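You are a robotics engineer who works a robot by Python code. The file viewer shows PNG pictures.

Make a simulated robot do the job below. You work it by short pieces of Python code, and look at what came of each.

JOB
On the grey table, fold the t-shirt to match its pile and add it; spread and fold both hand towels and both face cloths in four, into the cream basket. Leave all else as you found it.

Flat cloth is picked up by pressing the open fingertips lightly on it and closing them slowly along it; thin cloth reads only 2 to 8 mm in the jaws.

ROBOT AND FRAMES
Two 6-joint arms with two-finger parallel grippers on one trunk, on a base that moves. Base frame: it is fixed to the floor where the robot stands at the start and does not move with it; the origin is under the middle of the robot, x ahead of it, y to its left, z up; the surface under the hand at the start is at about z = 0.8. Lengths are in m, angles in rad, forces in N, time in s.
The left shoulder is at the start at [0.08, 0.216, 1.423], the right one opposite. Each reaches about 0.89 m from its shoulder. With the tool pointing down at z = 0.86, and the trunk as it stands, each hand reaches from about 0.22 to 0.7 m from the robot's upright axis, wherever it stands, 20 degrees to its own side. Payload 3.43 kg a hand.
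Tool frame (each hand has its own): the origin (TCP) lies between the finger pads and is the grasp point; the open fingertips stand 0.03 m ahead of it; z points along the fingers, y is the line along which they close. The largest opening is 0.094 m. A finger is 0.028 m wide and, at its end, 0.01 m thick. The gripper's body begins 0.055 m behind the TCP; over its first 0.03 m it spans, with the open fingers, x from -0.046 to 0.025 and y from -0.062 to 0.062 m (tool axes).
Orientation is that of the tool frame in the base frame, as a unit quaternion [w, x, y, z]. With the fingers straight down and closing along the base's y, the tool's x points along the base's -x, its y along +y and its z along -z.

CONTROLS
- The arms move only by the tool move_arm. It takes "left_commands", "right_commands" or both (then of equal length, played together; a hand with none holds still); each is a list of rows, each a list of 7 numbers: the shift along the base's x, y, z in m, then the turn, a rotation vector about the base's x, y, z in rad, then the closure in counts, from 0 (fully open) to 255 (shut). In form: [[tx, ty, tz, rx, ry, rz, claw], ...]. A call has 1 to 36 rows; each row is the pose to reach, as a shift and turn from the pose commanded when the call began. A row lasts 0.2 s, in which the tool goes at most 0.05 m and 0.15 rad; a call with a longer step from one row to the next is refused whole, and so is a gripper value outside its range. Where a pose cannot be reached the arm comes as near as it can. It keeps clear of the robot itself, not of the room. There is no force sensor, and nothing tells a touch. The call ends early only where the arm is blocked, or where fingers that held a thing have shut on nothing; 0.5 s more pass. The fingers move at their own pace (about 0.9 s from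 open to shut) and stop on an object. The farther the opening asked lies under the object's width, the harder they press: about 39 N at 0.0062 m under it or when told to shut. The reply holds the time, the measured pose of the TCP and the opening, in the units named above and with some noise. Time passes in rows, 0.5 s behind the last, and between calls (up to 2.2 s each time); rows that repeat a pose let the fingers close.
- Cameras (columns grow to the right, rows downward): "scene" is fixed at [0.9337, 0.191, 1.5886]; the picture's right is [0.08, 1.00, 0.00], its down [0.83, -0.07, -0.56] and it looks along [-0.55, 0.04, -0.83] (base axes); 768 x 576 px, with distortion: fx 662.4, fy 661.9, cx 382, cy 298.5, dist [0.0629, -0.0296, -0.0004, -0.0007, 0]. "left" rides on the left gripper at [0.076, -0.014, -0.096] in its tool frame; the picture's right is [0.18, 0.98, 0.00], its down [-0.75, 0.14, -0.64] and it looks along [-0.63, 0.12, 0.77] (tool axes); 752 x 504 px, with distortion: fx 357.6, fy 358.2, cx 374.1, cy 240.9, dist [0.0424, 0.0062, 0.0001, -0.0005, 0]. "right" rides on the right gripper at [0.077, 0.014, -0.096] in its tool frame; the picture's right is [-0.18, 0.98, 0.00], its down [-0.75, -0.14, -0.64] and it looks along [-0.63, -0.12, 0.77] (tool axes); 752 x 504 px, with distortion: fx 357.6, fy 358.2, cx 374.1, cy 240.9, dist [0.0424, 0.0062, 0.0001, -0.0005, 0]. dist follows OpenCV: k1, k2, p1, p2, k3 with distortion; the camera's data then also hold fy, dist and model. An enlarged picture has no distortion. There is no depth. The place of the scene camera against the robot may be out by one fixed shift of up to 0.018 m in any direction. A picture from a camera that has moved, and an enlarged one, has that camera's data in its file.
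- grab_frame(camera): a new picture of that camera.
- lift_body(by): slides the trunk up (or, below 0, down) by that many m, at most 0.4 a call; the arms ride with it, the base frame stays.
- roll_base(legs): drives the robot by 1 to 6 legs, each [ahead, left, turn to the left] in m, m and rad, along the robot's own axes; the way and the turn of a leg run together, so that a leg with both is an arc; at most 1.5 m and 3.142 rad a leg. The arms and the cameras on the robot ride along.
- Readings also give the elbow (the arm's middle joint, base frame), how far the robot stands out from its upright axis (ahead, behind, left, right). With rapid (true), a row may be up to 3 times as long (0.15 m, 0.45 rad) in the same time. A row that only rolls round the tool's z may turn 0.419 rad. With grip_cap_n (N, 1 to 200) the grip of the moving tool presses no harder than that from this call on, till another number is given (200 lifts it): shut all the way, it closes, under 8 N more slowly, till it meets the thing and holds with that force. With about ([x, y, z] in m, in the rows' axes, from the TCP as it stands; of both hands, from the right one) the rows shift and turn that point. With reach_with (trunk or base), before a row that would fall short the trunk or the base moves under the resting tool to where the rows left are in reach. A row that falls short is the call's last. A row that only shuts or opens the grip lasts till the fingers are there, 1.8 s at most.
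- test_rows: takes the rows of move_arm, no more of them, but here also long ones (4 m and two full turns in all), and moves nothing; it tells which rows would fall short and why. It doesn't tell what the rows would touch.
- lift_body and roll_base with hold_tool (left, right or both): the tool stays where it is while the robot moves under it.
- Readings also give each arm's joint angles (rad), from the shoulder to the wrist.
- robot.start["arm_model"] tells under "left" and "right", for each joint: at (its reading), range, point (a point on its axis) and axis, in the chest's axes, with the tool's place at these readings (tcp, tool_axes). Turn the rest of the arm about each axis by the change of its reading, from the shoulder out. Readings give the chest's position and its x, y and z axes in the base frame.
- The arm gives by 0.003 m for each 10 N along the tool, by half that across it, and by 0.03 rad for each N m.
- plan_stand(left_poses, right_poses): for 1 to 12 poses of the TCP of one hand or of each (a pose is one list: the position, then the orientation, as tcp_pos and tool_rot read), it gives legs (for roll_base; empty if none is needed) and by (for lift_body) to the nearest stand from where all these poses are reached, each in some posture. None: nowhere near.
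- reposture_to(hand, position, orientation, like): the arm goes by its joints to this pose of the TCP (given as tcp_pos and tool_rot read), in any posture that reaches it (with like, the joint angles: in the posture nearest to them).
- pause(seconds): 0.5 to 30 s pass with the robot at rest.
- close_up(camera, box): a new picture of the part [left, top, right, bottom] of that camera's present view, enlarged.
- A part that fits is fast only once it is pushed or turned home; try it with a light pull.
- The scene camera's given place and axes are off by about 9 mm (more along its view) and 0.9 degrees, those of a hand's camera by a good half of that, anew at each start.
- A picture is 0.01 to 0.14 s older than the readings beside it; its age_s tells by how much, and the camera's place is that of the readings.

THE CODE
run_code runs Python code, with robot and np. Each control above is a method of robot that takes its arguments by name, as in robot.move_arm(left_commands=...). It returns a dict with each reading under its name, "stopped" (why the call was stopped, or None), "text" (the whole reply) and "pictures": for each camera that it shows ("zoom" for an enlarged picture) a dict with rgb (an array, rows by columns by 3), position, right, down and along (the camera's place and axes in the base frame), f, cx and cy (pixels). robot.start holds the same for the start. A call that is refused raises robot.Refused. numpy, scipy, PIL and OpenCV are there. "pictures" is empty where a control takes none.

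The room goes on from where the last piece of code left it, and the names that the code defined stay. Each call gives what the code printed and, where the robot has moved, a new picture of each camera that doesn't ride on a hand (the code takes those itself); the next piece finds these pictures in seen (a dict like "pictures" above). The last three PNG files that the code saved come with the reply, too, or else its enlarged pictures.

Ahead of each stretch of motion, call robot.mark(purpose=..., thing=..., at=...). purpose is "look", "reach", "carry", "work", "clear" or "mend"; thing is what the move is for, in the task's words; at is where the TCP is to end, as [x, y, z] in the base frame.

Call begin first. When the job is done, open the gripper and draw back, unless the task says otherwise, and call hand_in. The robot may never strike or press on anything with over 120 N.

Request:
begin()

```text
The code runs in /workdir/runs/start0.
t: 0.0
left_tcp_pos: [0.5368, 0.3618, 0.9994]
left_tool_rot: [0.0, 0.0, 1.0, 0.0]
left_width: 0.094
left_joint angles: [0.309, 0.401, 0.0, 1.604, 0.0, -2.005, -0.309]
left_elbow: [0.247, 0.269, 1.104]
right_tcp_pos: [0.4549, -0.0728, 0.9226]
right_tool_rot: [0.0, 0.0, 1.0, 0.0]
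right_width: 0.094
right_joint angles: [-0.365, 0.138, 0.0, 1.733, 0.0, -1.869, 0.365]
right_elbow: [0.161, -0.185, 1.07]
trunk travel left (down, up): [-0.755, 0.085]
robot x, y, heading: [-0.0047, -0.0019, 0.0]
stands out: [0.59, 0.41, 0.42, 0.38]
chest position: [0.0003, 0.0001, 1.4233]
chest axes: [[1.0, 0.0, -0.0002], [0.0, 1.0, -0.0001], [0.0002, 0.0001, 1.0]]
at 0 s; pictures: scene
```

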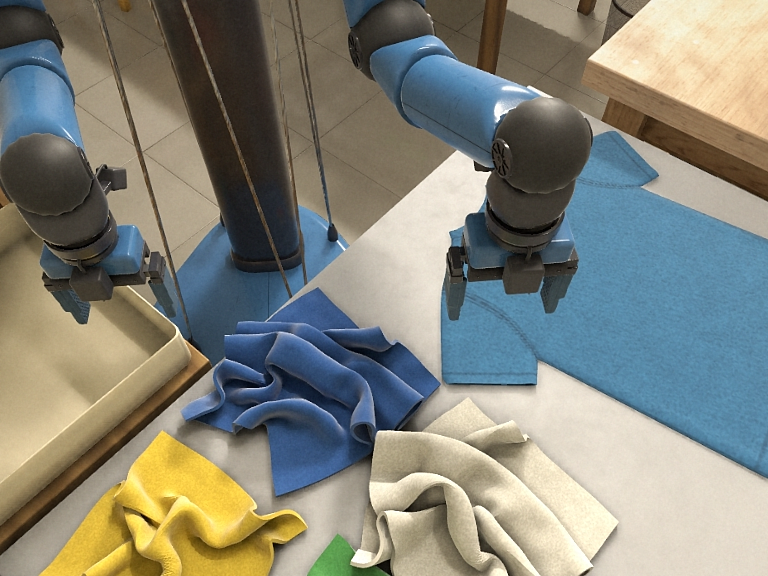

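```python
from PIL import Image
import json
print({k:(v if k not in('pictures',) else list(v.keys())) for k,v in robot.start.items()})
for c in ['left','right']:
    r=robot.grab_frame(camera=c)
    p=r['pictures'][c]
    print({k:v for k,v in p.items() if k!='rgb'})
    Image.fromarray(p['rgb']).save(f'{c}.png')
print({k:v for k,v in robot.start['pictures']['scene'].items() if k!='rgb'})
```

```text
{'stopped': None, 'text': 't: 0.0\nleft_tcp_pos: [0.5368, 0.3618, 0.9994]\nleft_tool_rot: [0.0, 0.0, 1.0, 0.0]\nleft_width: 0.094\nleft_joint angles: [0.309, 0.401, 0.0, 1.604, 0.0, -2.005, -0.309]\nleft_elbow: [0.247, 0.269, 1.104]\nright_tcp_pos: [0.4549, -0.0728, 0.9226]\nright_tool_rot: [0.0, 0.0, 1.0, 0.0]\nright_width: 0.094\nright_joint angles: [-0.365, 0.138, 0.0, 1.733, 0.0, -1.869, 0.365]\nright_elbow: [0.161, -0.185, 1.07]\ntrunk travel left (down, up): [-0.755, 0.085]\nrobot x, y, heading: [-0.0047, -0.0019, 0.0]\nstands out: [0.59, 0.41, 0.42, 0.38]\nchest position: [0.0003, 0.0001, 1.4233]\nchest axes: [[1.0, 0.0, -0.0002], [0.0, 1.0, -0.0001], [0.0002, 0.0001, 1.0]]', 't': 0.0, 'left_tcp_pos': [0.5368, 0.3618, 0.9994], 'left_tool_rot': [0.0, 0.0, 1.0, 0.0], 'left_width': 0.094, 'left_joint angles': [0.309, 0.401, 0.0, 1.604, 0.0, -2.005, -0.309], 'left_elbow': [0.247, 0.269, 1.104], 'right_tcp_pos': [0.4549, -0.0728, 0.9226], 'right_tool_rot': [0.0, 0.0, 1.0, 0.0], 'right_width': 0.094, 'right_joint angles': [-0.365, 0.138, 0.0, 1.733, 0.0, -1.869, 0.365], 'right_elbow': [0.161, -0.185, 1.07], 'trunk travel left (down, up)': [-0.755, 0.085], 'robot x, y, heading': [-0.0047, -0.0019, 0.0], 'stands out': [0.59, 0.41, 0.42, 0.38], 'chest position': [0.0003, 0.0001, 1.4233], 'chest axes': [[1.0, 0.0, -0.0002], [0.0, 1.0, -0.0001], [0.0002, 0.0001, 1.0]], 'pictures':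 ['scene', 'right', 'left'], 'arm_model': {'left': {'at': [0.30962, 0.40177, 0.0, 1.60431, -0.00017, -2.00608, -0.30962], 'range': [[-1.8675, 1.8675], [-1.15192, 2.16421], [0.0, 0.0], [0.03491, 2.56563], [-2.86234, 2.86234], [-2.00713, 2.00713], [-3.00197, 3.00197]], 'point': [[0.0797, 0.2155, 0.1021], [0.0797, 0.2155, 0.0002], [0.1202, 0.2285, -0.0998], [0.2472, 0.2691, -0.3188], [0.3498, 0.302, -0.3095], [0.5363, 0.3616, -0.2184], [0.5363, 0.3616, -0.2884]], 'axis': [[-0.0002, -0.0001, 1.0], [0.3047, -0.9525, 0.0], [0.0, 0.0, 0.0], [0.3047, -0.9525, 0.0], [-0.8636, -0.2762, -0.4219], [0.3047, -0.9524, -0.0001], [-0.0002, -0.0002, 1.0]], 'slides': [False, False, False, False, False, False, False], 'tcp': [0.5364, 0.3616, -0.4234], 'tool_axes': [[-1.0, -0.0001, -0.0002], [-0.0001, 1.0, 0.0002], [0.0002, 0.0002, -1.0]]}, 'right': {'at': [-0.36408, 0.13806, 0.0, 1.73224, 0.0, -1.86995, 0.3646], 'range': [[-1.8675, 1.8675], [-1.15192, 2.16421], [0.0, 0.0], [0.03491, 2.56563], [-2.86234, 2.86234], [-2.00713, 2.00713], [-3.00197, 3.00197]], 'point': [[0.0797, -0.2157, 0.1021], [0.0797, -0.2157, 0.0002], [0.0937, -0.2104, -0.1075], [0.1606, -0.1849, -0.3537], [0.2616, -0.1464, -0.359], [0.4543, -0.073, -0.2953], [0.4544, -0.073, -0.3653]], 'axis': [[0.0002, 0.0001, -1.0], [0.356, -0.9345, 0.0], [0.0, 0.0, 0.0], [0.356, -0.9345, 0.0], [0.8928, 0.3402, 0.2953], [0.356, -0.9345, 0.0], [0.0006, 0.0002, -1.0]], 'slides': [False, False, False, False, False, False, False], 'tcp': [0.4545, -0.0729, -0.5003], 'tool_axes': [[-1.0, 0.0005, -0.0006], [0.0005, 1.0, 0.0002], [0.0006, 0.0002, -1.0]]}}}
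{'position': array([0.4598, 0.3477, 1.0956]), 'right': array([-1.832e-01,  9.831e-01,  4.000e-04]), 'down': array([0.754 , 0.1403, 0.6417]), 'along': array([ 0.6307,  0.1179, -0.7669]), 'f': 357.6, 'cx': 374.1, 'cy': 240.9, 'fy': 358.2, 'dist': array([ 0.0424,  0.0062,  0.0001, -0.0005,  0.    ]), 'model': 'radial', 'age_s': 0.05}
{'position': array([ 0.3783, -0.0579,  1.0204]), 'right': array([1.854e-01, 9.827e-01, 4.000e-04]), 'down': array([ 0.7534, -0.1424,  0.6419]), 'along': array([ 0.6309, -0.1188, -0.7668]), 'f': 357.6, 'cx': 374.1, 'cy': 240.9, 'fy': 358.2, 'dist': array([ 0.0424,  0.0062,  0.0001, -0.0005,  0.    ]), 'model': 'radial', 'age_s': 0.053}
{'position': array([0.9337, 0.191 , 1.5886]), 'right': array([0.0787, 0.9969, 0.    ]), 'down': array([ 0.8289, -0.0655, -0.5556]), 'along': array([-0.5539,  0.0437, -0.8314]), 'f': 662.4, 'cx': 382.0, 'cy': 298.5, 'fy': 661.9, 'dist': array([ 0.0629, -0.0296, -0.0004, -0.0007,  0.    ]), 'model': 'radial', 'age_s': 0.057}
at 0 s; pictures: left.png, right.png
```

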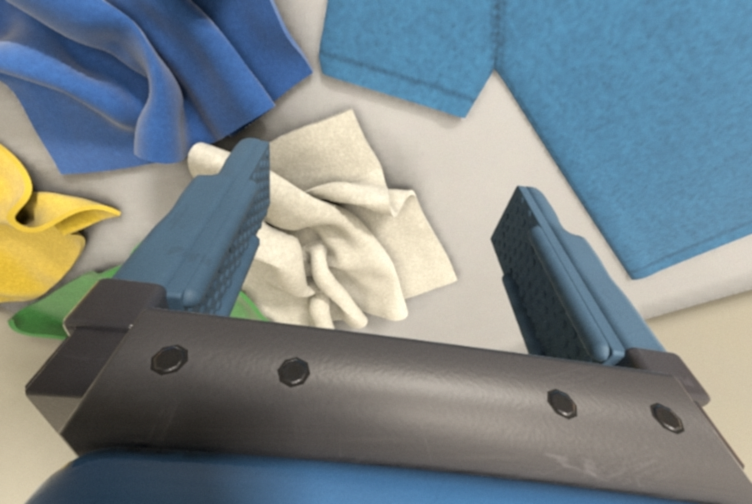

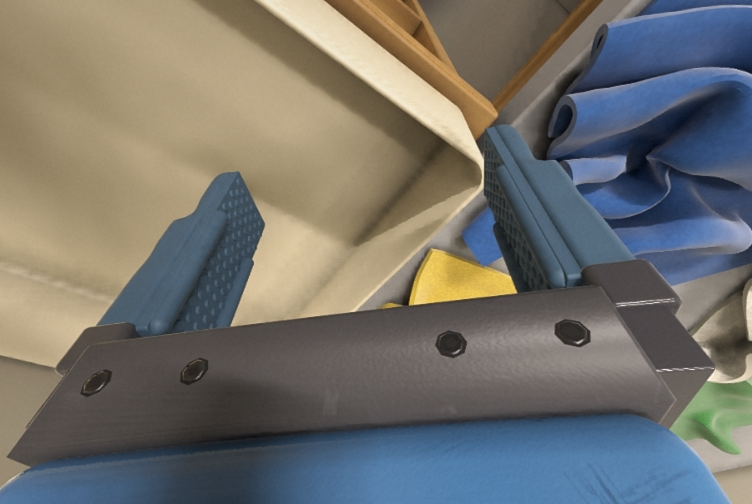

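```python
import cv2, numpy as np
from PIL import Image, ImageDraw
from scipy.spatial.transform import Rotation as Rot
np.set_printoptions(precision=4,suppress=True)
def camK(p):
    return np.array([[p['f'],0,p['cx']],[0,p.get('fy',p['f']),p['cy']],[0,0,1.]]), np.array(p.get('dist',np.zeros(5)),float)
def camR(p): return np.array([p['right'],p['down'],p['along']],float)
def proj(p,P):
    P=np.asarray(P,float).reshape(-1,3)
    K,d=camK(p); Q=(P-np.array(p['position']))@camR(p).T
    z=Q[:,2]; x=Q[:,0]/z; y=Q[:,1]/z; r2=x*x+y*y
    f=1+d[0]*r2+d[1]*r2*r2+d[4]*r2**3
    xd=x*f+2*d[2]*x*y+d[3]*(r2+2*x*x); yd=y*f+d[2]*(r2+2*y*y)+2*d[3]*x*y
    uv=np.stack([K[0,0]*xd+K[0,2],K[1,1]*yd+K[1,2]],1)
    uv[(z<=0.01)|(r2>2.6)]=-1e4
    return uv
def ray(p,uv):
    K,d=camK(p); uv=np.asarray(uv,float).reshape(-1,1,2)
    n=cv2.undistortPoints(uv,K,d).reshape(-1,2)
    v=np.c_[n,np.ones(len(n))]@camR(p)
    return v/np.linalg.norm(v,axis=1,keepdims=True)
def hit(p,uv,z=0.8):
    v=ray(p,uv); o=np.array(p['position'])
    return o+v*((z-o[2])/v[:,2])[:,None]
def tri(ps,uvs):
    A=np.zeros((3,3));b=np.zeros(3);L=[]
    for p,uv in zip(ps,uvs):
        v=ray(p,uv)[0];o=np.array(p['position']);M=np.eye(3)-np.outer(v,v);A+=M;b+=M@o;L.append((M,o))
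    X=np.linalg.solve(A,b)
    return X,[float(np.linalg.norm(M@(X-o))) for M,o in L]
def top(p,xr,yr,z=0.8,res=0.0015,grid=0.1):
    xs=np.arange(xr[1],xr[0],-res); ys=np.arange(yr[1],yr[0],-res)
    X,Y=np.meshgrid(xs,ys,indexing='ij')
    uv=proj(p,np.c_[X.ravel(),Y.ravel(),np.full(X.size,z)]).reshape(X.shape+(2,)).astype(np.float32)
    im=cv2.remap(p['rgb'],uv[...,0],uv[...,1],cv2.INTER_CUBIC)
    im=np.ascontiguousarray(im)
    if grid:
        ov=im.copy()
        for x in np.arange(np.ceil(xr[0]/grid)*grid,xr[1],grid):
            r=int(round((xr[1]-x)/res)); cv2.line(ov,(0,r),(im.shape[1],r),(255,0,0),1); cv2.putText(im,f'{x:.2f}',(2,r-2),0,0.4,(255,60,60),1)
        for y in np.arange(np.ceil(yr[0]/grid)*grid,yr[1],grid):
            c=int(round((yr[1]-y)/res)); cv2.line(ov,(c,0),(c,im.shape[0]),(255,0,0),1); cv2.putText(im,f'{y:.2f}',(c+2,12),0,0.4,(255,60,60),1)
        im=cv2.addWeighted(im,0.7,ov,0.3,0)
    return im
def save(im,n): Image.fromarray(im).save(n)
S0=robot.start['pictures']['scene']; L0=robot.start['pictures']['left']; R0=robot.start['pictures']['right']
save(top(S0,(-0.2,1.0),(-0.5,1.0)),'t1.png')
save(top(L0,(0.1,1.3),(-0.4,1.1)),'t2.png')
print(tri([S0,L0],[(537,384),(465,117)]))
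print(tri([S0,L0],[(443,382),(321,72)]))
print(tri([S0,L0],[(618,521),(458,280)]))
print(tri([S0,L0],[(276,496),(62,174)]))
print(tri([S0,L0],[(468,398),(353,110)]))
```

```text
(array([0.5571, 0.4342, 0.7989]), [0.008654934830267845, 0.008654934830267847])
(array([0.5447, 0.3125, 0.7904]), [0.009273558991274142, 0.009273558991274274])
(array([0.7379, 0.4891, 0.8039]), [0.00952098065258355, 0.009520980652583435])
(array([0.6809, 0.0888, 0.7921]), [0.005938850246480765, 0.005938850246480754])
(array([0.5696, 0.3419, 0.7912]), [0.008844571713239721, 0.008844571713239676])
at 0 s; pictures: t1.png, t2.png
```

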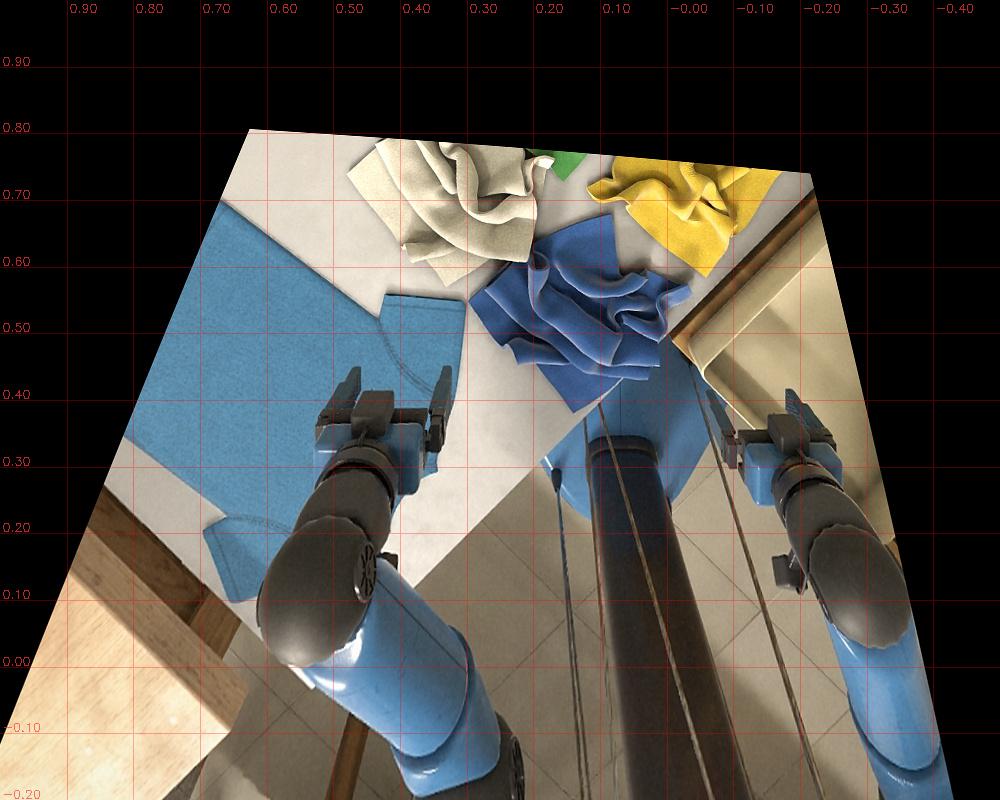

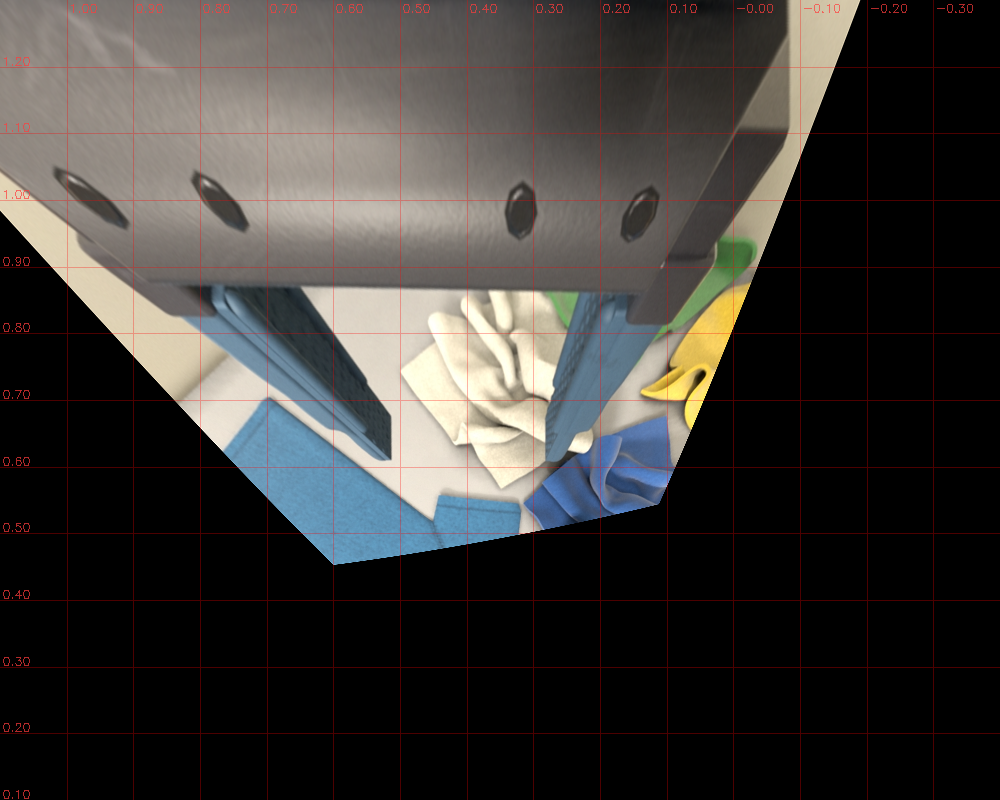

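```python
from scipy.optimize import least_squares
from scipy.spatial.transform import Slerp
AM=robot.start['arm_model']
def fk(h,q,pts=False):
    m=AM[h]; T=np.eye(4); P=[]
    for i in range(7):
        a=np.array(m['axis'][i],float); p=np.array(m['point'][i])
        P.append(T[:3,:3]@p+T[:3,3])
        if np.linalg.norm(a)<0.5: continue
        R=Rot.from_rotvec(a/np.linalg.norm(a)*(q[i]-m['at'][i])).as_matrix()
        A=np.eye(4);A[:3,:3]=R;A[:3,3]=p-R@p; T=T@A
    pos=T[:3,:3]@np.array(m['tcp'])+T[:3,3]; R=T[:3,:3]@np.array(m['tool_axes']).T
    return (pos,R,P) if pts else (pos,R)
ST={}
def q2R(q): return Rot.from_quat([q[1],q[2],q[3],q[0]])
def R2q(R):
    x=R.as_quat(); return [float(x[3]),float(x[0]),float(x[1]),float(x[2])]
def upd(r):
    for k,v in r.items():
        if k not in('pictures','text','arm_model'): ST[k]=v
upd(robot.start)
def chest(): return np.array(ST['chest position']),np.array(ST['chest axes']).T
def ik(h,pos,R,q0=None,ch=None):
    cp,cR=ch or chest(); pl=cR.T@(np.array(pos)-cp); Rl=cR.T@R.as_matrix()
    idx=[0,1,3,4,5,6]; rg=np.array(AM[h]['range'])[idx]
    q0=np.array(ST[h+'_joint angles'] if q0 is None else q0,float)
    def f(x):
        q=np.zeros(7);q[idx]=x;p,Rr=fk(h,q)
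        return np.r_[p-pl,0.3*Rot.from_matrix(Rr@Rl.T).as_rotvec()]
    s=least_squares(f,np.clip(q0[idx],rg[:,0]+1e-4,rg[:,1]-1e-4),bounds=(rg[:,0],rg[:,1]))
    q=np.zeros(7);q[idx]=s.x
    return q,float(np.linalg.norm(s.fun))
DOWN=q2R([0,0,1,0])
def ori(yaw,tilt=0,tdir=None):
    # yaw (deg) about z; then lean the fingers by tilt (deg) toward heading tdir (deg)
    tdir=yaw if tdir is None else tdir
    ax=np.array([np.sin(np.radians(tdir)),-np.cos(np.radians(tdir)),0])
    return Rot.from_rotvec(ax*np.radians(tilt))*Rot.from_euler('z',yaw,degrees=True)*DOWN
print(ori(0,20).apply([0,0,1]))
for z in [1.0,1.1,1.2,1.3,1.4]:
  for r_ in [0.25,0.35,0.45,0.55,0.65]:
    out=None
    for t in range(0,90,5):
        q,e=ik('left',[0.08+r_,0.216,z],ori(0,t))
        if e<1e-3: out=t;break
    print(z,r_,out,q.round(2))
```

```text
[ 0.342   0.     -0.9397]
1.0 0.25 10 [ 0.   -0.31  0.    2.43  0.   -1.95 -0.  ]
1.0 0.35 10 [ 0.   -0.03  0.    2.17  0.   -1.97 -0.  ]
1.0 0.45 5 [ 0.    0.28  0.    1.79  0.   -1.98 -0.  ]
1.0 0.55 0 [ 0.    0.6   0.    1.27 -0.   -1.87 -0.  ]
1.0 0.65 5 [ 0.    0.94  0.    0.64 -0.   -1.49 -0.  ]
1.1 0.25 75 [ 0.01 -0.92  0.    2.54  0.02 -0.31 -0.03]
1.1 0.35 30 [ 0.   -0.06  0.    2.5   0.   -1.91 -0.  ]
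1.1 0.45 25 [ 0.    0.23  0.    2.16  0.   -1.95 -0.  ]
1.1 0.55 15 [ 0.    0.55  0.    1.67  0.   -1.96 -0.  ]
1.1 0.65 0 [ 0.    1.04  0.    0.74 -0.   -1.79 -0.  ]
1.2 0.25 None [ 0.03 -0.92  0.    2.57  0.42 -0.08 -0.42]
1.2 0.35 None [ 0.   -0.52  0.    2.57  0.01 -0.54 -0.01]
1.2 0.45 40 [ 0.    0.3   0.    2.38  0.   -1.98 -0.  ]
1.2 0.55 30 [ 0.    0.59  0.    1.93  0.   -1.99 -0.  ]
1.2 0.65 0 [ 0.    1.15  0.    0.85 -0.   -2.   -0.  ]
1.3 0.25 None [ 0.04 -0.83  0.    2.57  1.19 -0.04 -1.19]
1.3 0.35 None [ 0.   -0.28  0.    2.57  0.01 -0.69 -0.01]
1.3 0.45 55 [ 0.    0.44  0.    2.52  0.   -2.   -0.  ]
1.3 0.55 45 [ 0.    0.67  0.    2.1   0.   -1.98 -0.  ]
1.3 0.65 25 [ 0.    1.03  0.    1.41  0.   -2.   -0.  ]
1.4 0.25 None [ 0.4  -0.48  0.    2.57  1.2  -0.53 -1.01]
1.4 0.35 None [ 0.01  0.46  0.    2.57  0.01 -1.59 -0.  ]
1.4 0.45 None [ 0.    0.43  0.    2.57  0.   -1.51 -0.  ]
1.4 0.55 60 [ 0.    0.79  0.    2.19  0.   -1.93 -0.  ]
1.4 0.65 40 [ 0.    1.1   0.    1.57  0.   -1.97 -0.  ]
at 0 s; pictures: none, as the robot has not moved
```

```python
r=robot.close_up(camera='scene',box=[0,150,400,450]); save(r['pictures']['zoom']['rgb'],'z1.png')
r=robot.close_up(camera='scene',box=[450,0,768,240]); save(r['pictures']['zoom']['rgb'],'z2.png')
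r=robot.close_up(camera='scene',box=[150,270,630,576]); save(r['pictures']['zoom']['rgb'],'z3.png')
print(r['pictures']['zoom']['rgb'].shape)
```

```text
(576, 768, 3)
at 0 s; pictures: z1.png, z2.png, z3.png
```

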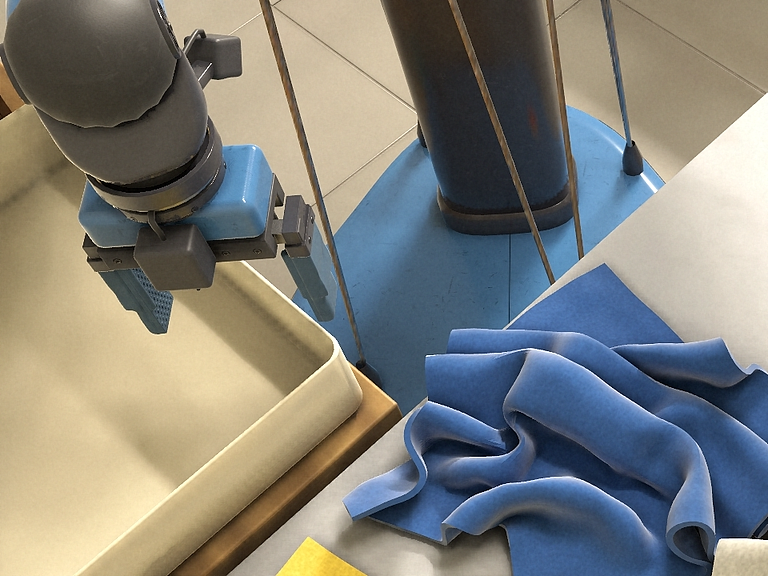

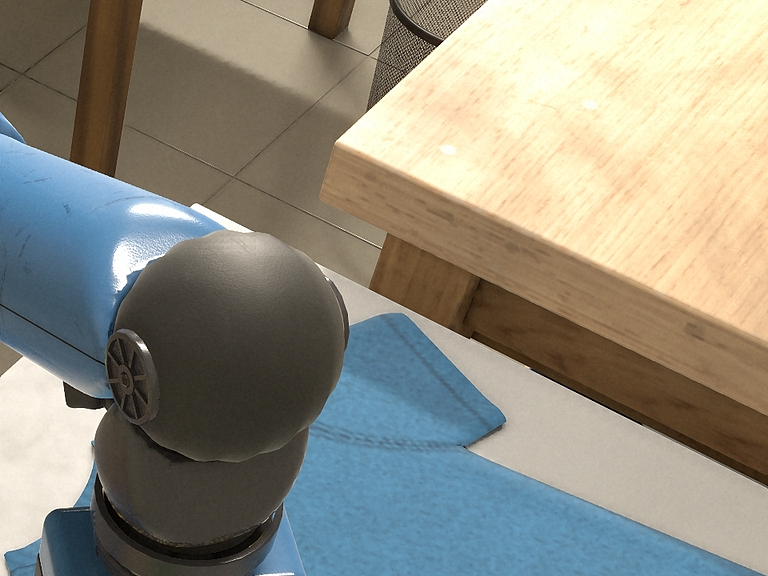

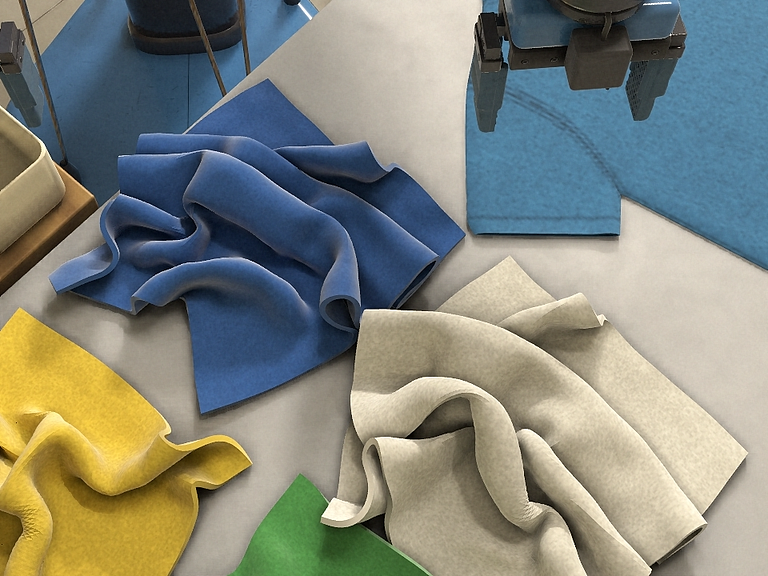

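```python
CMD={}
def sync(hs=('left','right')):
    for h in hs:
        CMD[h]=[np.array(ST[h+'_tcp_pos'],float),q2R(ST[h+'_tool_rot']),CMD[h][2] if h in CMD else 0]
sync()
def W2C(w): return float(np.clip(255*(1-w/0.094),0,255))
def seg_rows(a,b,n):
    out=[]
    for i in range(1,n+1):
        s=i/n
        dR=(b[1]*a[1].inv()).as_rotvec()
        out.append([a[0]+(b[0]-a[0])*s,Rot.from_rotvec(dR*s)*a[1],a[2]+(b[2]-a[2])*s])
    return out
def plan(L=None,R=None,v=0.04,w=0.13,ns=None,start=None):
    # L,R: lists of (pos,rot,claw) waypoints, None keeps the former value; played together
    W={'left':L,'right':R}; hs=[h for h in W if W[h] is not None]
    cur={h:list((start or CMD)[h]) for h in hs}; rows={h:[] for h in hs}
    N=max(len(W[h]) for h in hs)
    for k in range(N):
        nx={};n=1
        for h in hs:
            wp=W[h][k] if k<len(W[h]) and W[h][k] is not None else (None,None,None)
            b=[cur[h][0] if wp[0] is None else np.array(wp[0],float),cur[h][1] if wp[1] is None else wp[1],cur[h][2] if wp[2] is None else wp[2]]
            nx[h]=b
            vv=v[k] if hasattr(v,'__len__') else v
            n=max(n,int(np.ceil(np.linalg.norm(b[0]-cur[h][0])/vv-1e-6)),int(np.ceil((b[1]*cur[h][1].inv()).magnitude()/w-1e-6)))
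        if ns is not None and ns[k]: n=max(n,ns[k])
        for h in hs:
            rows[h]+=seg_rows(cur[h],nx[h],n); cur[h]=nx[h]
    return rows
def check(rows,verbose=True,ch=None,q0=None):
    ok=True;Q={}
    for h in rows:
        q=np.array(ST[h+'_joint angles'] if q0 is None else q0[h]);bad=[];mx=0;Q[h]=[]
        for i,r in enumerate(rows[h]):
            q2,e=ik(h,r[0],r[1],q,ch)
            if e>0.002: bad.append((i,round(e,3)))
            mx=max(mx,np.abs(q2-q).max()) if (i>0 or q0 is None) else mx; q=q2;Q[h].append(q)
        if bad: ok=False
        if verbose: print(h,'n',len(rows[h]),'bad',bad,'maxdq %.2f'%mx,'qend',q.round(2))
    check.Q=Q
    return ok
def rel(h,rs):
    p0,R0,_=CMD[h]
    return [[*map(float,r[0]-p0),*map(float,(r[1]*R0.inv()).as_rotvec()),int(round(r[2]))] for r in rs]
def show():
    for h in('left','right'):
        print(' ',h,np.array(ST[h+'_tcp_pos']),'err',(np.array(ST[h+'_tcp_pos'])-CMD[h][0]).round(4),'w',ST[h+'_width'],'q',ST[h+'_joint angles'])
    print('  t',ST['t'],'chest',ST['chest position'],'base',ST['robot x, y, heading'])
def play(rows,quiet=False,**kw):
    n=len(next(iter(rows.values()))); k=int(np.ceil(n/36)); sz=int(np.ceil(n/k))
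    for i in range(0,n,sz):
        a={h+'_commands':rel(h,rows[h][i:i+sz]) for h in rows}
        r=robot.move_arm(**a,**kw); upd(r); play.r=r
        for h in rows: CMD[h]=list(rows[h][i:i+sz][-1])
        if r['stopped']:
            print('STOPPED',r['stopped']); print(r['text']); sync(rows.keys()); show(); return False
    if not quiet: show()
    return True
def go(L=None,R=None,v=0.04,w=0.13,ns=None,force=False,**kw):
    rows=plan(L,R,v,w,ns)
    if not check(rows,verbose=False) and not force:
        check(rows); raise RuntimeError('unreachable')
    return play(rows,**kw)
PICS=[]
def pic(c,name=None):
    r=robot.grab_frame(camera=c); upd(r); p=r['pictures'][c]; PICS.append((c,ST['t'],p))
    if name: save(p['rgb'],name)
    return p
tgt=[0.66,-0.12,1.17]
robot.mark(purpose='look',thing='pile of t-shirts',at=tgt)
go(R=[([0.55,-0.09,1.03],ori(0,6),0),(tgt,ori(5,16),0)])
print(play.r['text']); print(play.r['pictures'].keys())
R1=pic('right','r.png')
save(top(R1,(0.3,1.7),(-0.9,0.9),res=0.002),'t.png')
```

```text
right n 9 bad [(4, 0.004), (5, 0.007), (6, 0.009), (7, 0.008), (8, 0.006)] maxdq 0.08 qend [-0.17  0.74  0.    1.56 -0.03 -2.01  0.07]
Traceback (most recent call last):
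  File "code5", line 73, in <module>
    go(R=[([0.55,-0.09,1.03],ori(0,6),0),(tgt,ori(5,16),0)])
    ~~^^^^^^^^^^^^^^^^^^^^^^^^^^^^^^^^^^^^^^^^^^^^^^^^^^^^^^
  File "code5", line 64, in go
    check(rows); raise RuntimeError('unreachable')
                 ^^^^^^^^^^^^^^^^^^^^^^^^^^^^^^^^^
RuntimeError: unreachable
at 0 s; pictures: none, as the robot has not moved
```

```python
tgt=[0.70,-0.12,1.17]
go(R=[([0.56,-0.09,1.02],ori(0,8),0),(tgt,ori(5,16),0)])
print(play.r['text']); print(play.r['pictures'].keys())
R1=pic('right','r.png')
save(top(R1,(0.3,1.7),(-0.9,0.9),res=0.002),'t.png')
```

```text
left [0.537  0.3618 0.999 ] err [ 0.0002  0.     -0.0004] w 0.094 q [0.309, 0.401, 0.0, 1.602, 0.0, -2.005, -0.309]
  right [ 0.7001 -0.12    1.1702] err [0.0001 0.     0.0002] w 0.094 q [-0.159, 0.838, 0.0, 1.372, -0.021, -1.932, 0.061]
  t 2.6 chest [0.0003, 0.0001, 1.4233] base [-0.0047, -0.0019, 0.0]
t: 2.6
left_tcp_pos: [0.537, 0.3618, 0.999]
left_tool_rot: [0.0, 0.0, 1.0, 0.0]
left_width: 0.094
left_joint angles: [0.309, 0.401, 0.0, 1.602, 0.0, -2.005, -0.309]
left_elbow: [0.248, 0.269, 1.104]
right_tcp_pos: [0.7001, -0.12, 1.1702]
right_tool_rot: [0.138, -0.044, 0.989, 0.006]
right_width: 0.094
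right_joint angles: [-0.159, 0.838, 0.0, 1.372, -0.021, -1.932, 0.061]
right_elbow: [0.37, -0.169, 1.208]
right joints allow a turn about the tool's z of: [2.793, -2.967]
trunk travel left (down, up): [-0.755, 0.085]
robot x, y, heading: [-0.0047, -0.0019, 0.0]
stands out: [0.73, 0.41, 0.42, 0.38]
chest position: [0.0003, 0.0001, 1.4233]
chest axes: [[1.0, 0.0, -0.0002], [0.0, 1.0, -0.0001], [0.0002, 0.0001, 1.0]]
dict_keys([])
at 3 s; pictures: scene, r.png, t.png
```

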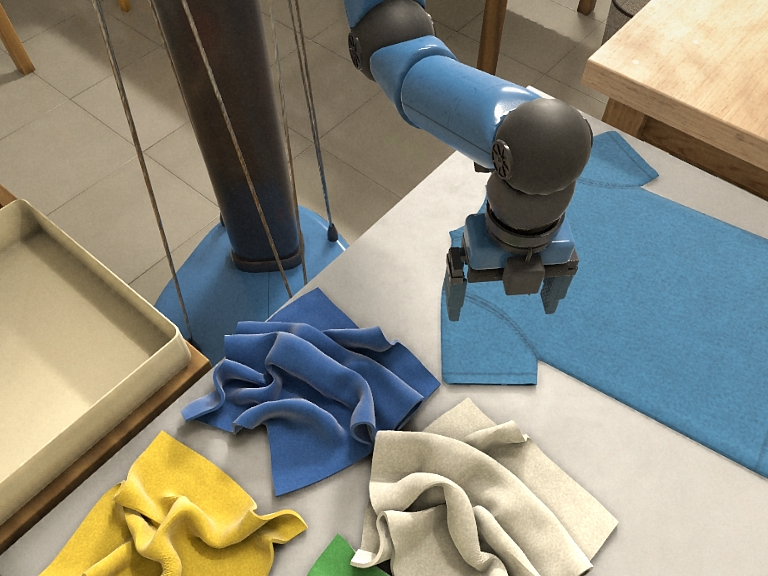

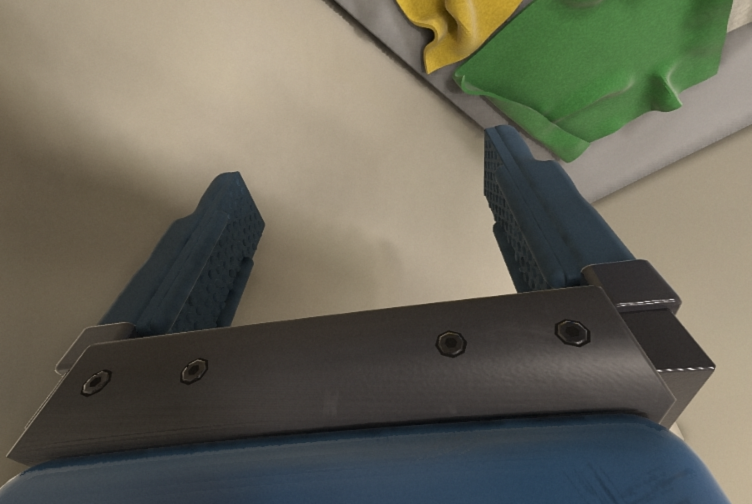

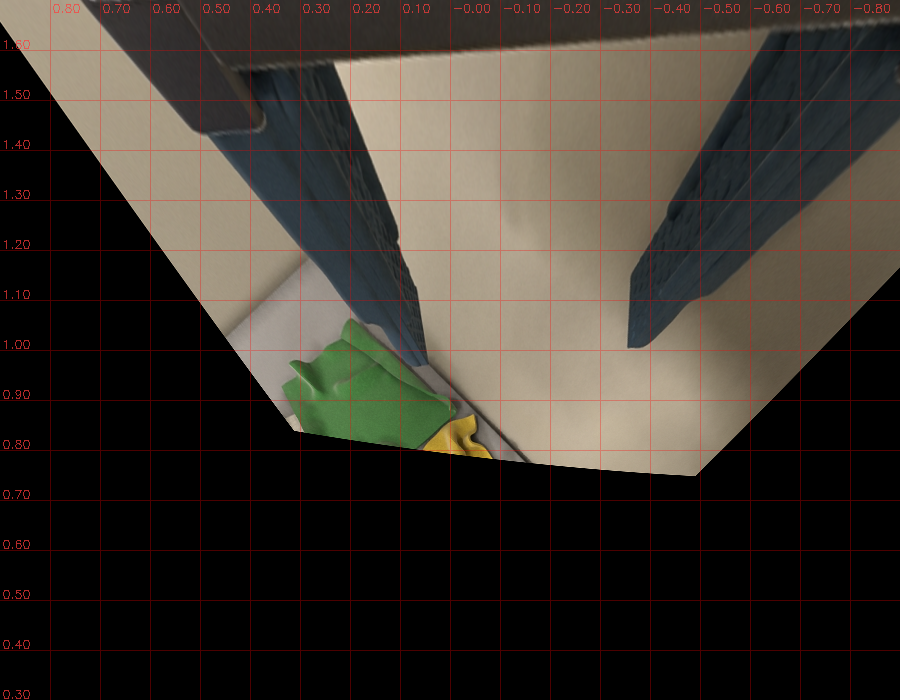

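```python
S1=seen['scene']
def uv_(P):
    P=np.asarray(P,float).reshape(-1,3); return np.c_[(P[:,0]+P[:,1])/2**.5,(P[:,1]-P[:,0])/2**.5,P[:,2]]
print('near edge',uv_(hit(S1,[(458,150),(350,246),(210,370),(0,553)])))
print('left edge',uv_(hit(S1,[(590,113),(768,200)])))
print('right edge',uv_(hit(R1,[(328,0),(484,128)])), 'far',uv_(hit(R1,[(595,202),(751,124)])))
print('far L0',uv_(hit(L0,[(645,318),(751,296)])))
for z in (0.1,0.2,0.3): print(z,hit(S1,[(268,265),(156,305),(348,245),(300,208),(220,220),(332,235),(189,335)],z))
print(tri([S1,R0],[(211,365),(497,114)]))
print(tri([S1,R0],[(180,333),(479,160)]))
for z in (0.8,0.85,0.9): print(z,uv_(hit(S1,[(180,330),(22,200),(0,207),(0,490)],z)))
print('floor legs',uv_(hit(S1,[(25,72),(585,12),(124,10)],0)))
print(robot.test_rows(right_commands=[[-0.2,0.05,-0.1,0,0,0,0]])['text'])
```

```text
near edge [[ 0.3555  0.1864  0.8   ]
 [ 0.3543 -0.0831  0.8   ]
 [ 0.3535 -0.3598  0.8   ]
 [ 0.3509 -0.6624  0.8   ]]
left edge [[0.4763 0.4064 0.8   ]
 [0.7911 0.4071 0.8   ]]
right edge [[ 0.4368 -0.66    0.8   ]
 [ 0.7169 -0.6557  0.8   ]] far [[ 1.042  -0.6304  0.8   ]
 [ 1.0436 -0.4073  0.8   ]]
far L0 [[ 1.0758 -0.0066  0.8   ]
 [ 1.0942  0.0977  0.8   ]]
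0.1 [[-0.1952 -0.0391  0.1   ]
 [-0.0846 -0.3329  0.1   ]
 [-0.249   0.187   0.1   ]
 [-0.3994  0.0522  0.1   ]
 [-0.3703 -0.1805  0.1   ]
 [-0.2892  0.1428  0.1   ]
 [ 0.0162 -0.2385  0.1   ]]
0.2 [[-0.1194 -0.0236  0.2   ]
 [-0.0162 -0.2977  0.2   ]
 [-0.1695  0.1872  0.2   ]
 [-0.3098  0.0615  0.2   ]
 [-0.2827 -0.1556  0.2   ]
 [-0.207   0.1461  0.2   ]
 [ 0.0779 -0.2096  0.2   ]]
0.3 [[-0.0436 -0.0081  0.3   ]
 [ 0.0522 -0.2625  0.3   ]
 [-0.0901  0.1875  0.3   ]
 [-0.2203  0.0708  0.3   ]
 [-0.1951 -0.1306  0.3   ]
 [-0.1249  0.1493  0.3   ]
 [ 0.1395 -0.1808  0.3   ]]
(array([ 0.4843, -0.0011,  0.7835]), [0.00745536190025649, 0.007455361900256472])
(array([ 0.4749, -0.0269,  0.8543]), [0.006028094063401671, 0.006028094063401737])
0.8 [[ 0.2752 -0.3451  0.8   ]
 [-0.0938 -0.3483  0.8   ]
 [-0.1062 -0.3782  0.8   ]
 [ 0.2872 -0.6235  0.8   ]]
0.85 [[ 0.3081 -0.3565  0.85  ]
 [-0.0374 -0.3595  0.85  ]
 [-0.049  -0.3875  0.85  ]
 [ 0.3194 -0.6173  0.85  ]]
0.9 [[ 0.3411 -0.3679  0.9   ]
 [ 0.0189 -0.3707  0.9   ]
 [ 0.0081 -0.3968  0.9   ]
 [ 0.3517 -0.611   0.9   ]]
floor legs [[-1.5259  0.1934  0.    ]
 [-0.1697  1.8488  0.    ]
 [-1.566   0.6656 -0.    ]]
right hand would fall short: row 1 (row 1: joint 5 at its end (1 is at the shoulder); short by 0.138 m and 0.0 rad; the last pose is in reach with the trunk moved by 0.05 m; with reach_with the robot looks for a place from which the rows are in reach)
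at 3 s; pictures: scene
```

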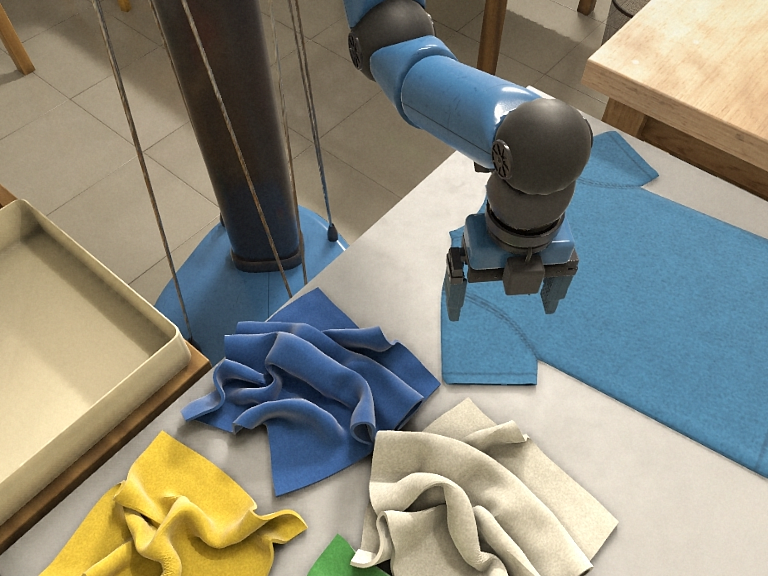

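```python
def B(u,v,z): return np.array([(u-v)/2**.5,(u+v)/2**.5,z])
def O(yaw,tilt=0,tdir=None): return ori(yaw+45,tilt,None if tdir is None else tdir+45)
tl=B(0.80,0.20,1.17)
L=[(B(0.72,0.0,1.06),O(15,6,0),0),(tl,O(75,12,30),0)]
R=[(B(0.45,-0.42,1.08),O(-22,14,-30),0),(B(0.47,-0.27,1.0),O(0,6,-20),0)]
rows=plan(L,R); print(check(rows))
for s in [[(190,0),(240,150),(290,295)],[(268,0),(305,282)],[(95,0),(189,335)],[(293,0),(332,235)]]:
    v=ray(S1,s);o=S1['position']; print((o+v*((0-o[1])/v[:,1])[:,None]))
```

```text
left n 18 bad [(1, 0.003), (2, 0.004), (3, 0.005), (4, 0.005), (5, 0.006), (6, 0.006), (7, 0.006), (8, 0.006), (9, 0.009), (10, 0.012), (11, 0.014), (12, 0.015), (13, 0.016), (14, 0.016), (15, 0.015), (16, 0.013), (17, 0.01)] maxdq 0.09 qend [ 0.93  0.81  0.    1.41 -0.09 -2.01  1.12]
right n 18 bad [] maxdq 0.04 qend [-0.69  0.6   0.    1.28 -0.03 -1.77 -0.1 ]
False
[[ 0.0809  0.      1.0603]
 [-0.0031  0.      0.7112]
 [-0.2203  0.     -0.0911]]
[[-0.9227  0.      0.4301]
 [-0.6494  0.     -0.6289]]
[[0.414  0.     1.2692]
 [0.5257 0.     0.9266]]
[[-2.0752  0.     -0.2942]
 [-3.9156  0.     -4.3143]]
at 3 s; pictures: none, as the robot has not moved
```

```python
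tl=B(0.82,0.20,1.17)
L=[(B(0.73,0.0,1.06),O(15,10,0),0),(tl,O(70,17,25),0)]
robot.mark(purpose='look',thing='pile of t-shirts',at=list(tl))
go(L,R)
L1=pic('left','l.png'); R2=pic('right','r.png')
```

```text
left [0.4384 0.7212 1.1705] err [-0.     -0.      0.0005] w 0.094 q [0.925, 0.81, 0.0, 1.422, -0.096, -1.944, 1.033]
  right [0.5235 0.1414 0.9999] err [ 0.0002 -0.     -0.0001] w 0.094 q [-0.688, 0.595, 0.0, 1.281, -0.028, -1.772, -0.103]
  t 7.2 chest [0.0004, 0.0003, 1.4233] base [-0.0047, -0.0019, 0.0]
at 7 s; pictures: scene, l.png, r.png
```

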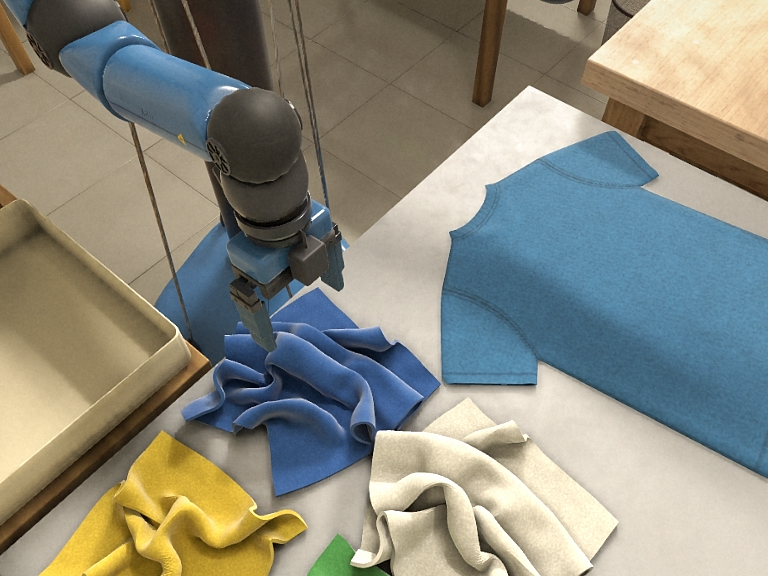

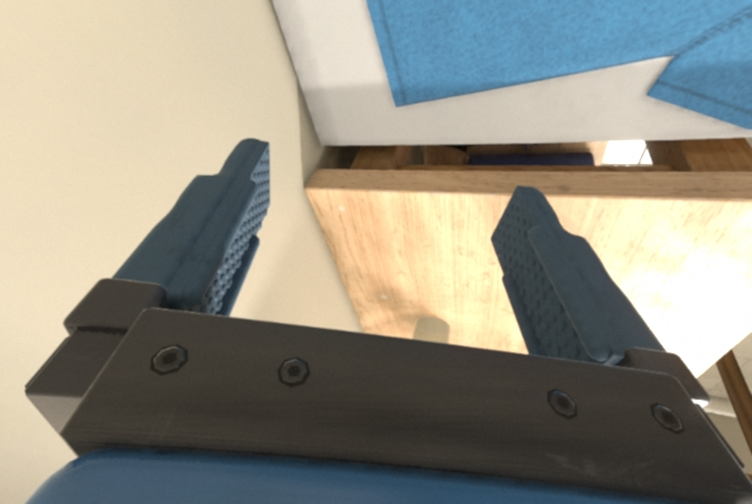

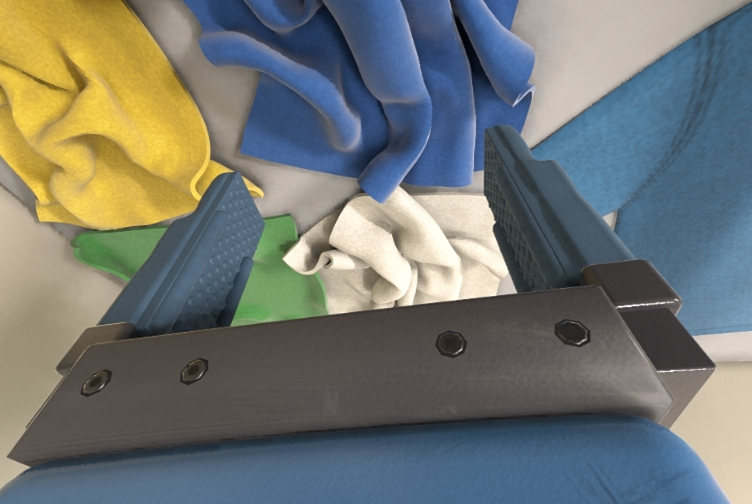

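```python
S2=seen['scene']
r=robot.close_up(camera='left',box=[400,100,700,220]); save(r['pictures']['zoom']['rgb'],'z1.png')
r=robot.close_up(camera='left',box=[560,280,752,504]); save(r['pictures']['zoom']['rgb'],'z2.png')
r=robot.close_up(camera='scene',box=[440,0,700,130]); save(r['pictures']['zoom']['rgb'],'z3.png')
print(tri([S2,L1],[(658,176),(648,94)]))
print(uv_(hit(L1,[(322,146),(272,0),(751,139),(397,106)])))
for z in (0.85,0.9,0.95): print(uv_(hit(L1,[(306,187),(751,197),(362,332),(700,375)],z)), uv_(hit(S2,[(586,60),(768,135),(640,0)],z)))
```

```text
(array([0.1965, 0.6955, 0.7979]), [0.006614974734685033, 0.00661497473468511])
[[1.0408 0.4109 0.8   ]
 [1.042  0.2136 0.8   ]
 [0.5123 0.4172 0.8   ]
 [0.9095 0.3502 0.8   ]]
[[1.0644 0.4536 0.85  ]
 [0.5087 0.4585 0.85  ]
 [1.0744 0.9411 0.85  ]
 [0.3889 0.8995 0.85  ]] [[0.4207 0.4601 0.85  ]
 [0.7354 0.4787 0.85  ]
 [0.4058 0.6752 0.85  ]]
[[1.0292 0.4109 0.9   ]
 [0.5431 0.4151 0.9   ]
 [1.0379 0.8372 0.9   ]
 [0.4383 0.8009 0.9   ]] [[0.4461 0.3934 0.9   ]
 [0.7395 0.4108 0.9   ]
 [0.4322 0.594  0.9   ]]
[[0.9939 0.3681 0.95  ]
 [0.5775 0.3717 0.95  ]
 [1.0014 0.7334 0.95  ]
 [0.4877 0.7023 0.95  ]] [[0.4714 0.3267 0.95  ]
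 [0.7435 0.3428 0.95  ]
 [0.4585 0.5127 0.95  ]]
at 7 s; pictures: z1.png, z2.png, z3.png
```

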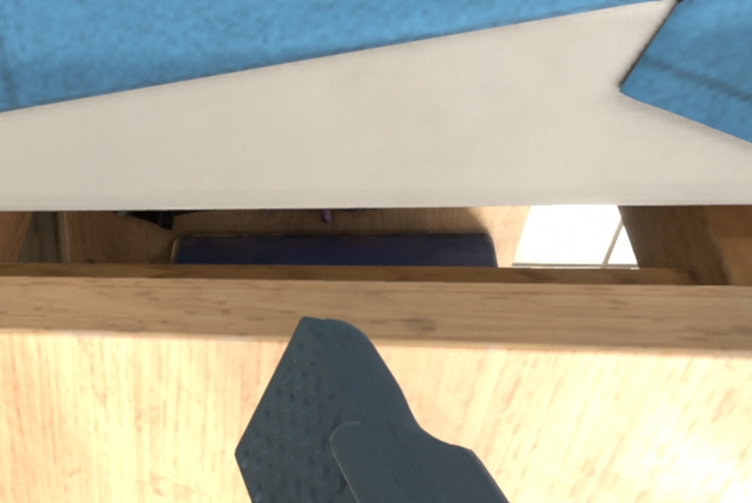

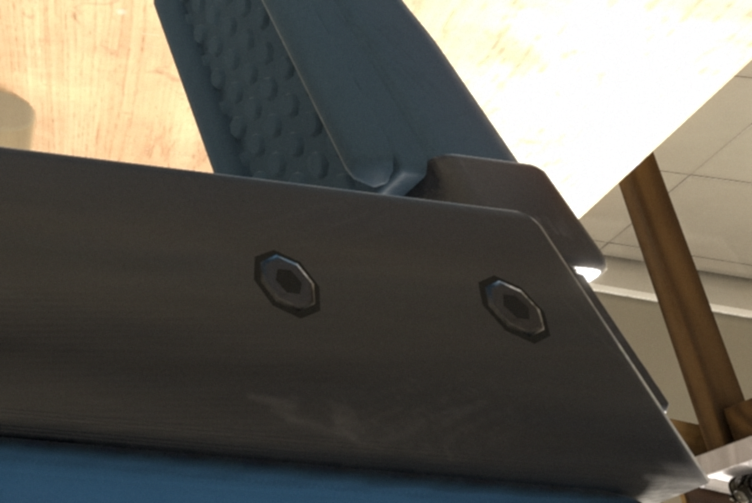

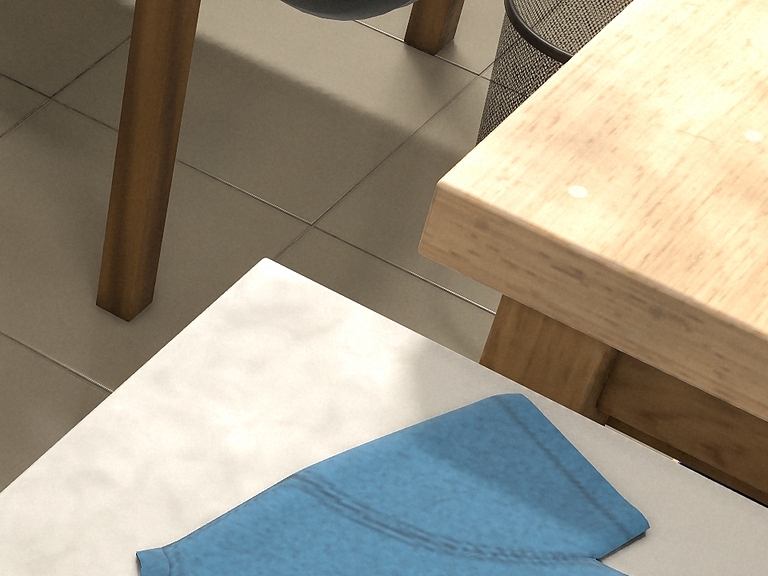

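```python
def topT(p,ur=(0.25,1.1),vr=(-0.7,0.5),z=0.8,res=0.00125,grid=0.1):
    q=dict(p); M=Rot.from_euler('z',-45,degrees=True).as_matrix()
    for k in('position','right','down','along'): q[k]=M@np.array(p[k])
    return top(q,ur,vr,z,res,grid)
save(topT(S2),'t1.png'); save(topT(R2),'t2.png')
print(uv_(hit(S2,[(450,232),(486,185),(443,382),(537,384),(537,358),(442,288),(541,158),(613,131),(658,176),(640,187),(768,477),(528,86)])))
print(uv_(hit(L0,[(633,279),(465,117),(321,72),(494,70)])))
print(uv_(hit(L1,[(397,106),(648,94),(672,56),(366,0)])))
print('legs',uv_(hit(S2,[(481,105),(585,12)],0)))
```

```text
[[ 0.4527  0.0367  0.8   ]
 [ 0.4377  0.1519  0.8   ]
 [ 0.6004 -0.1729  0.8   ]
 [ 0.6957 -0.095   0.8   ]
 [ 0.6745 -0.0622  0.8   ]
 [ 0.5072 -0.0541  0.8   ]
 [ 0.4716  0.2599  0.8   ]
 [ 0.5295  0.3921  0.8   ]
 [ 0.6375  0.3457  0.8   ]
 [ 0.6273  0.3059  0.8   ]
 [ 0.9703 -0.0202  0.8   ]
 [ 0.354   0.3974  0.8   ]]
[[ 0.9915 -0.0048  0.8   ]
 [ 0.7072 -0.0809  0.8   ]
 [ 0.6129 -0.1572  0.8   ]
 [ 0.6869 -0.0477  0.8   ]]
[[0.9095 0.3502 0.8   ]
 [0.6247 0.3548 0.8   ]
 [0.6178 0.3161 0.8   ]
 [0.928  0.2259 0.8   ]]
legs [[-0.1639  1.1409  0.    ]
 [-0.1697  1.8488  0.    ]]
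at 7 s; pictures: t1.png, t2.png
```

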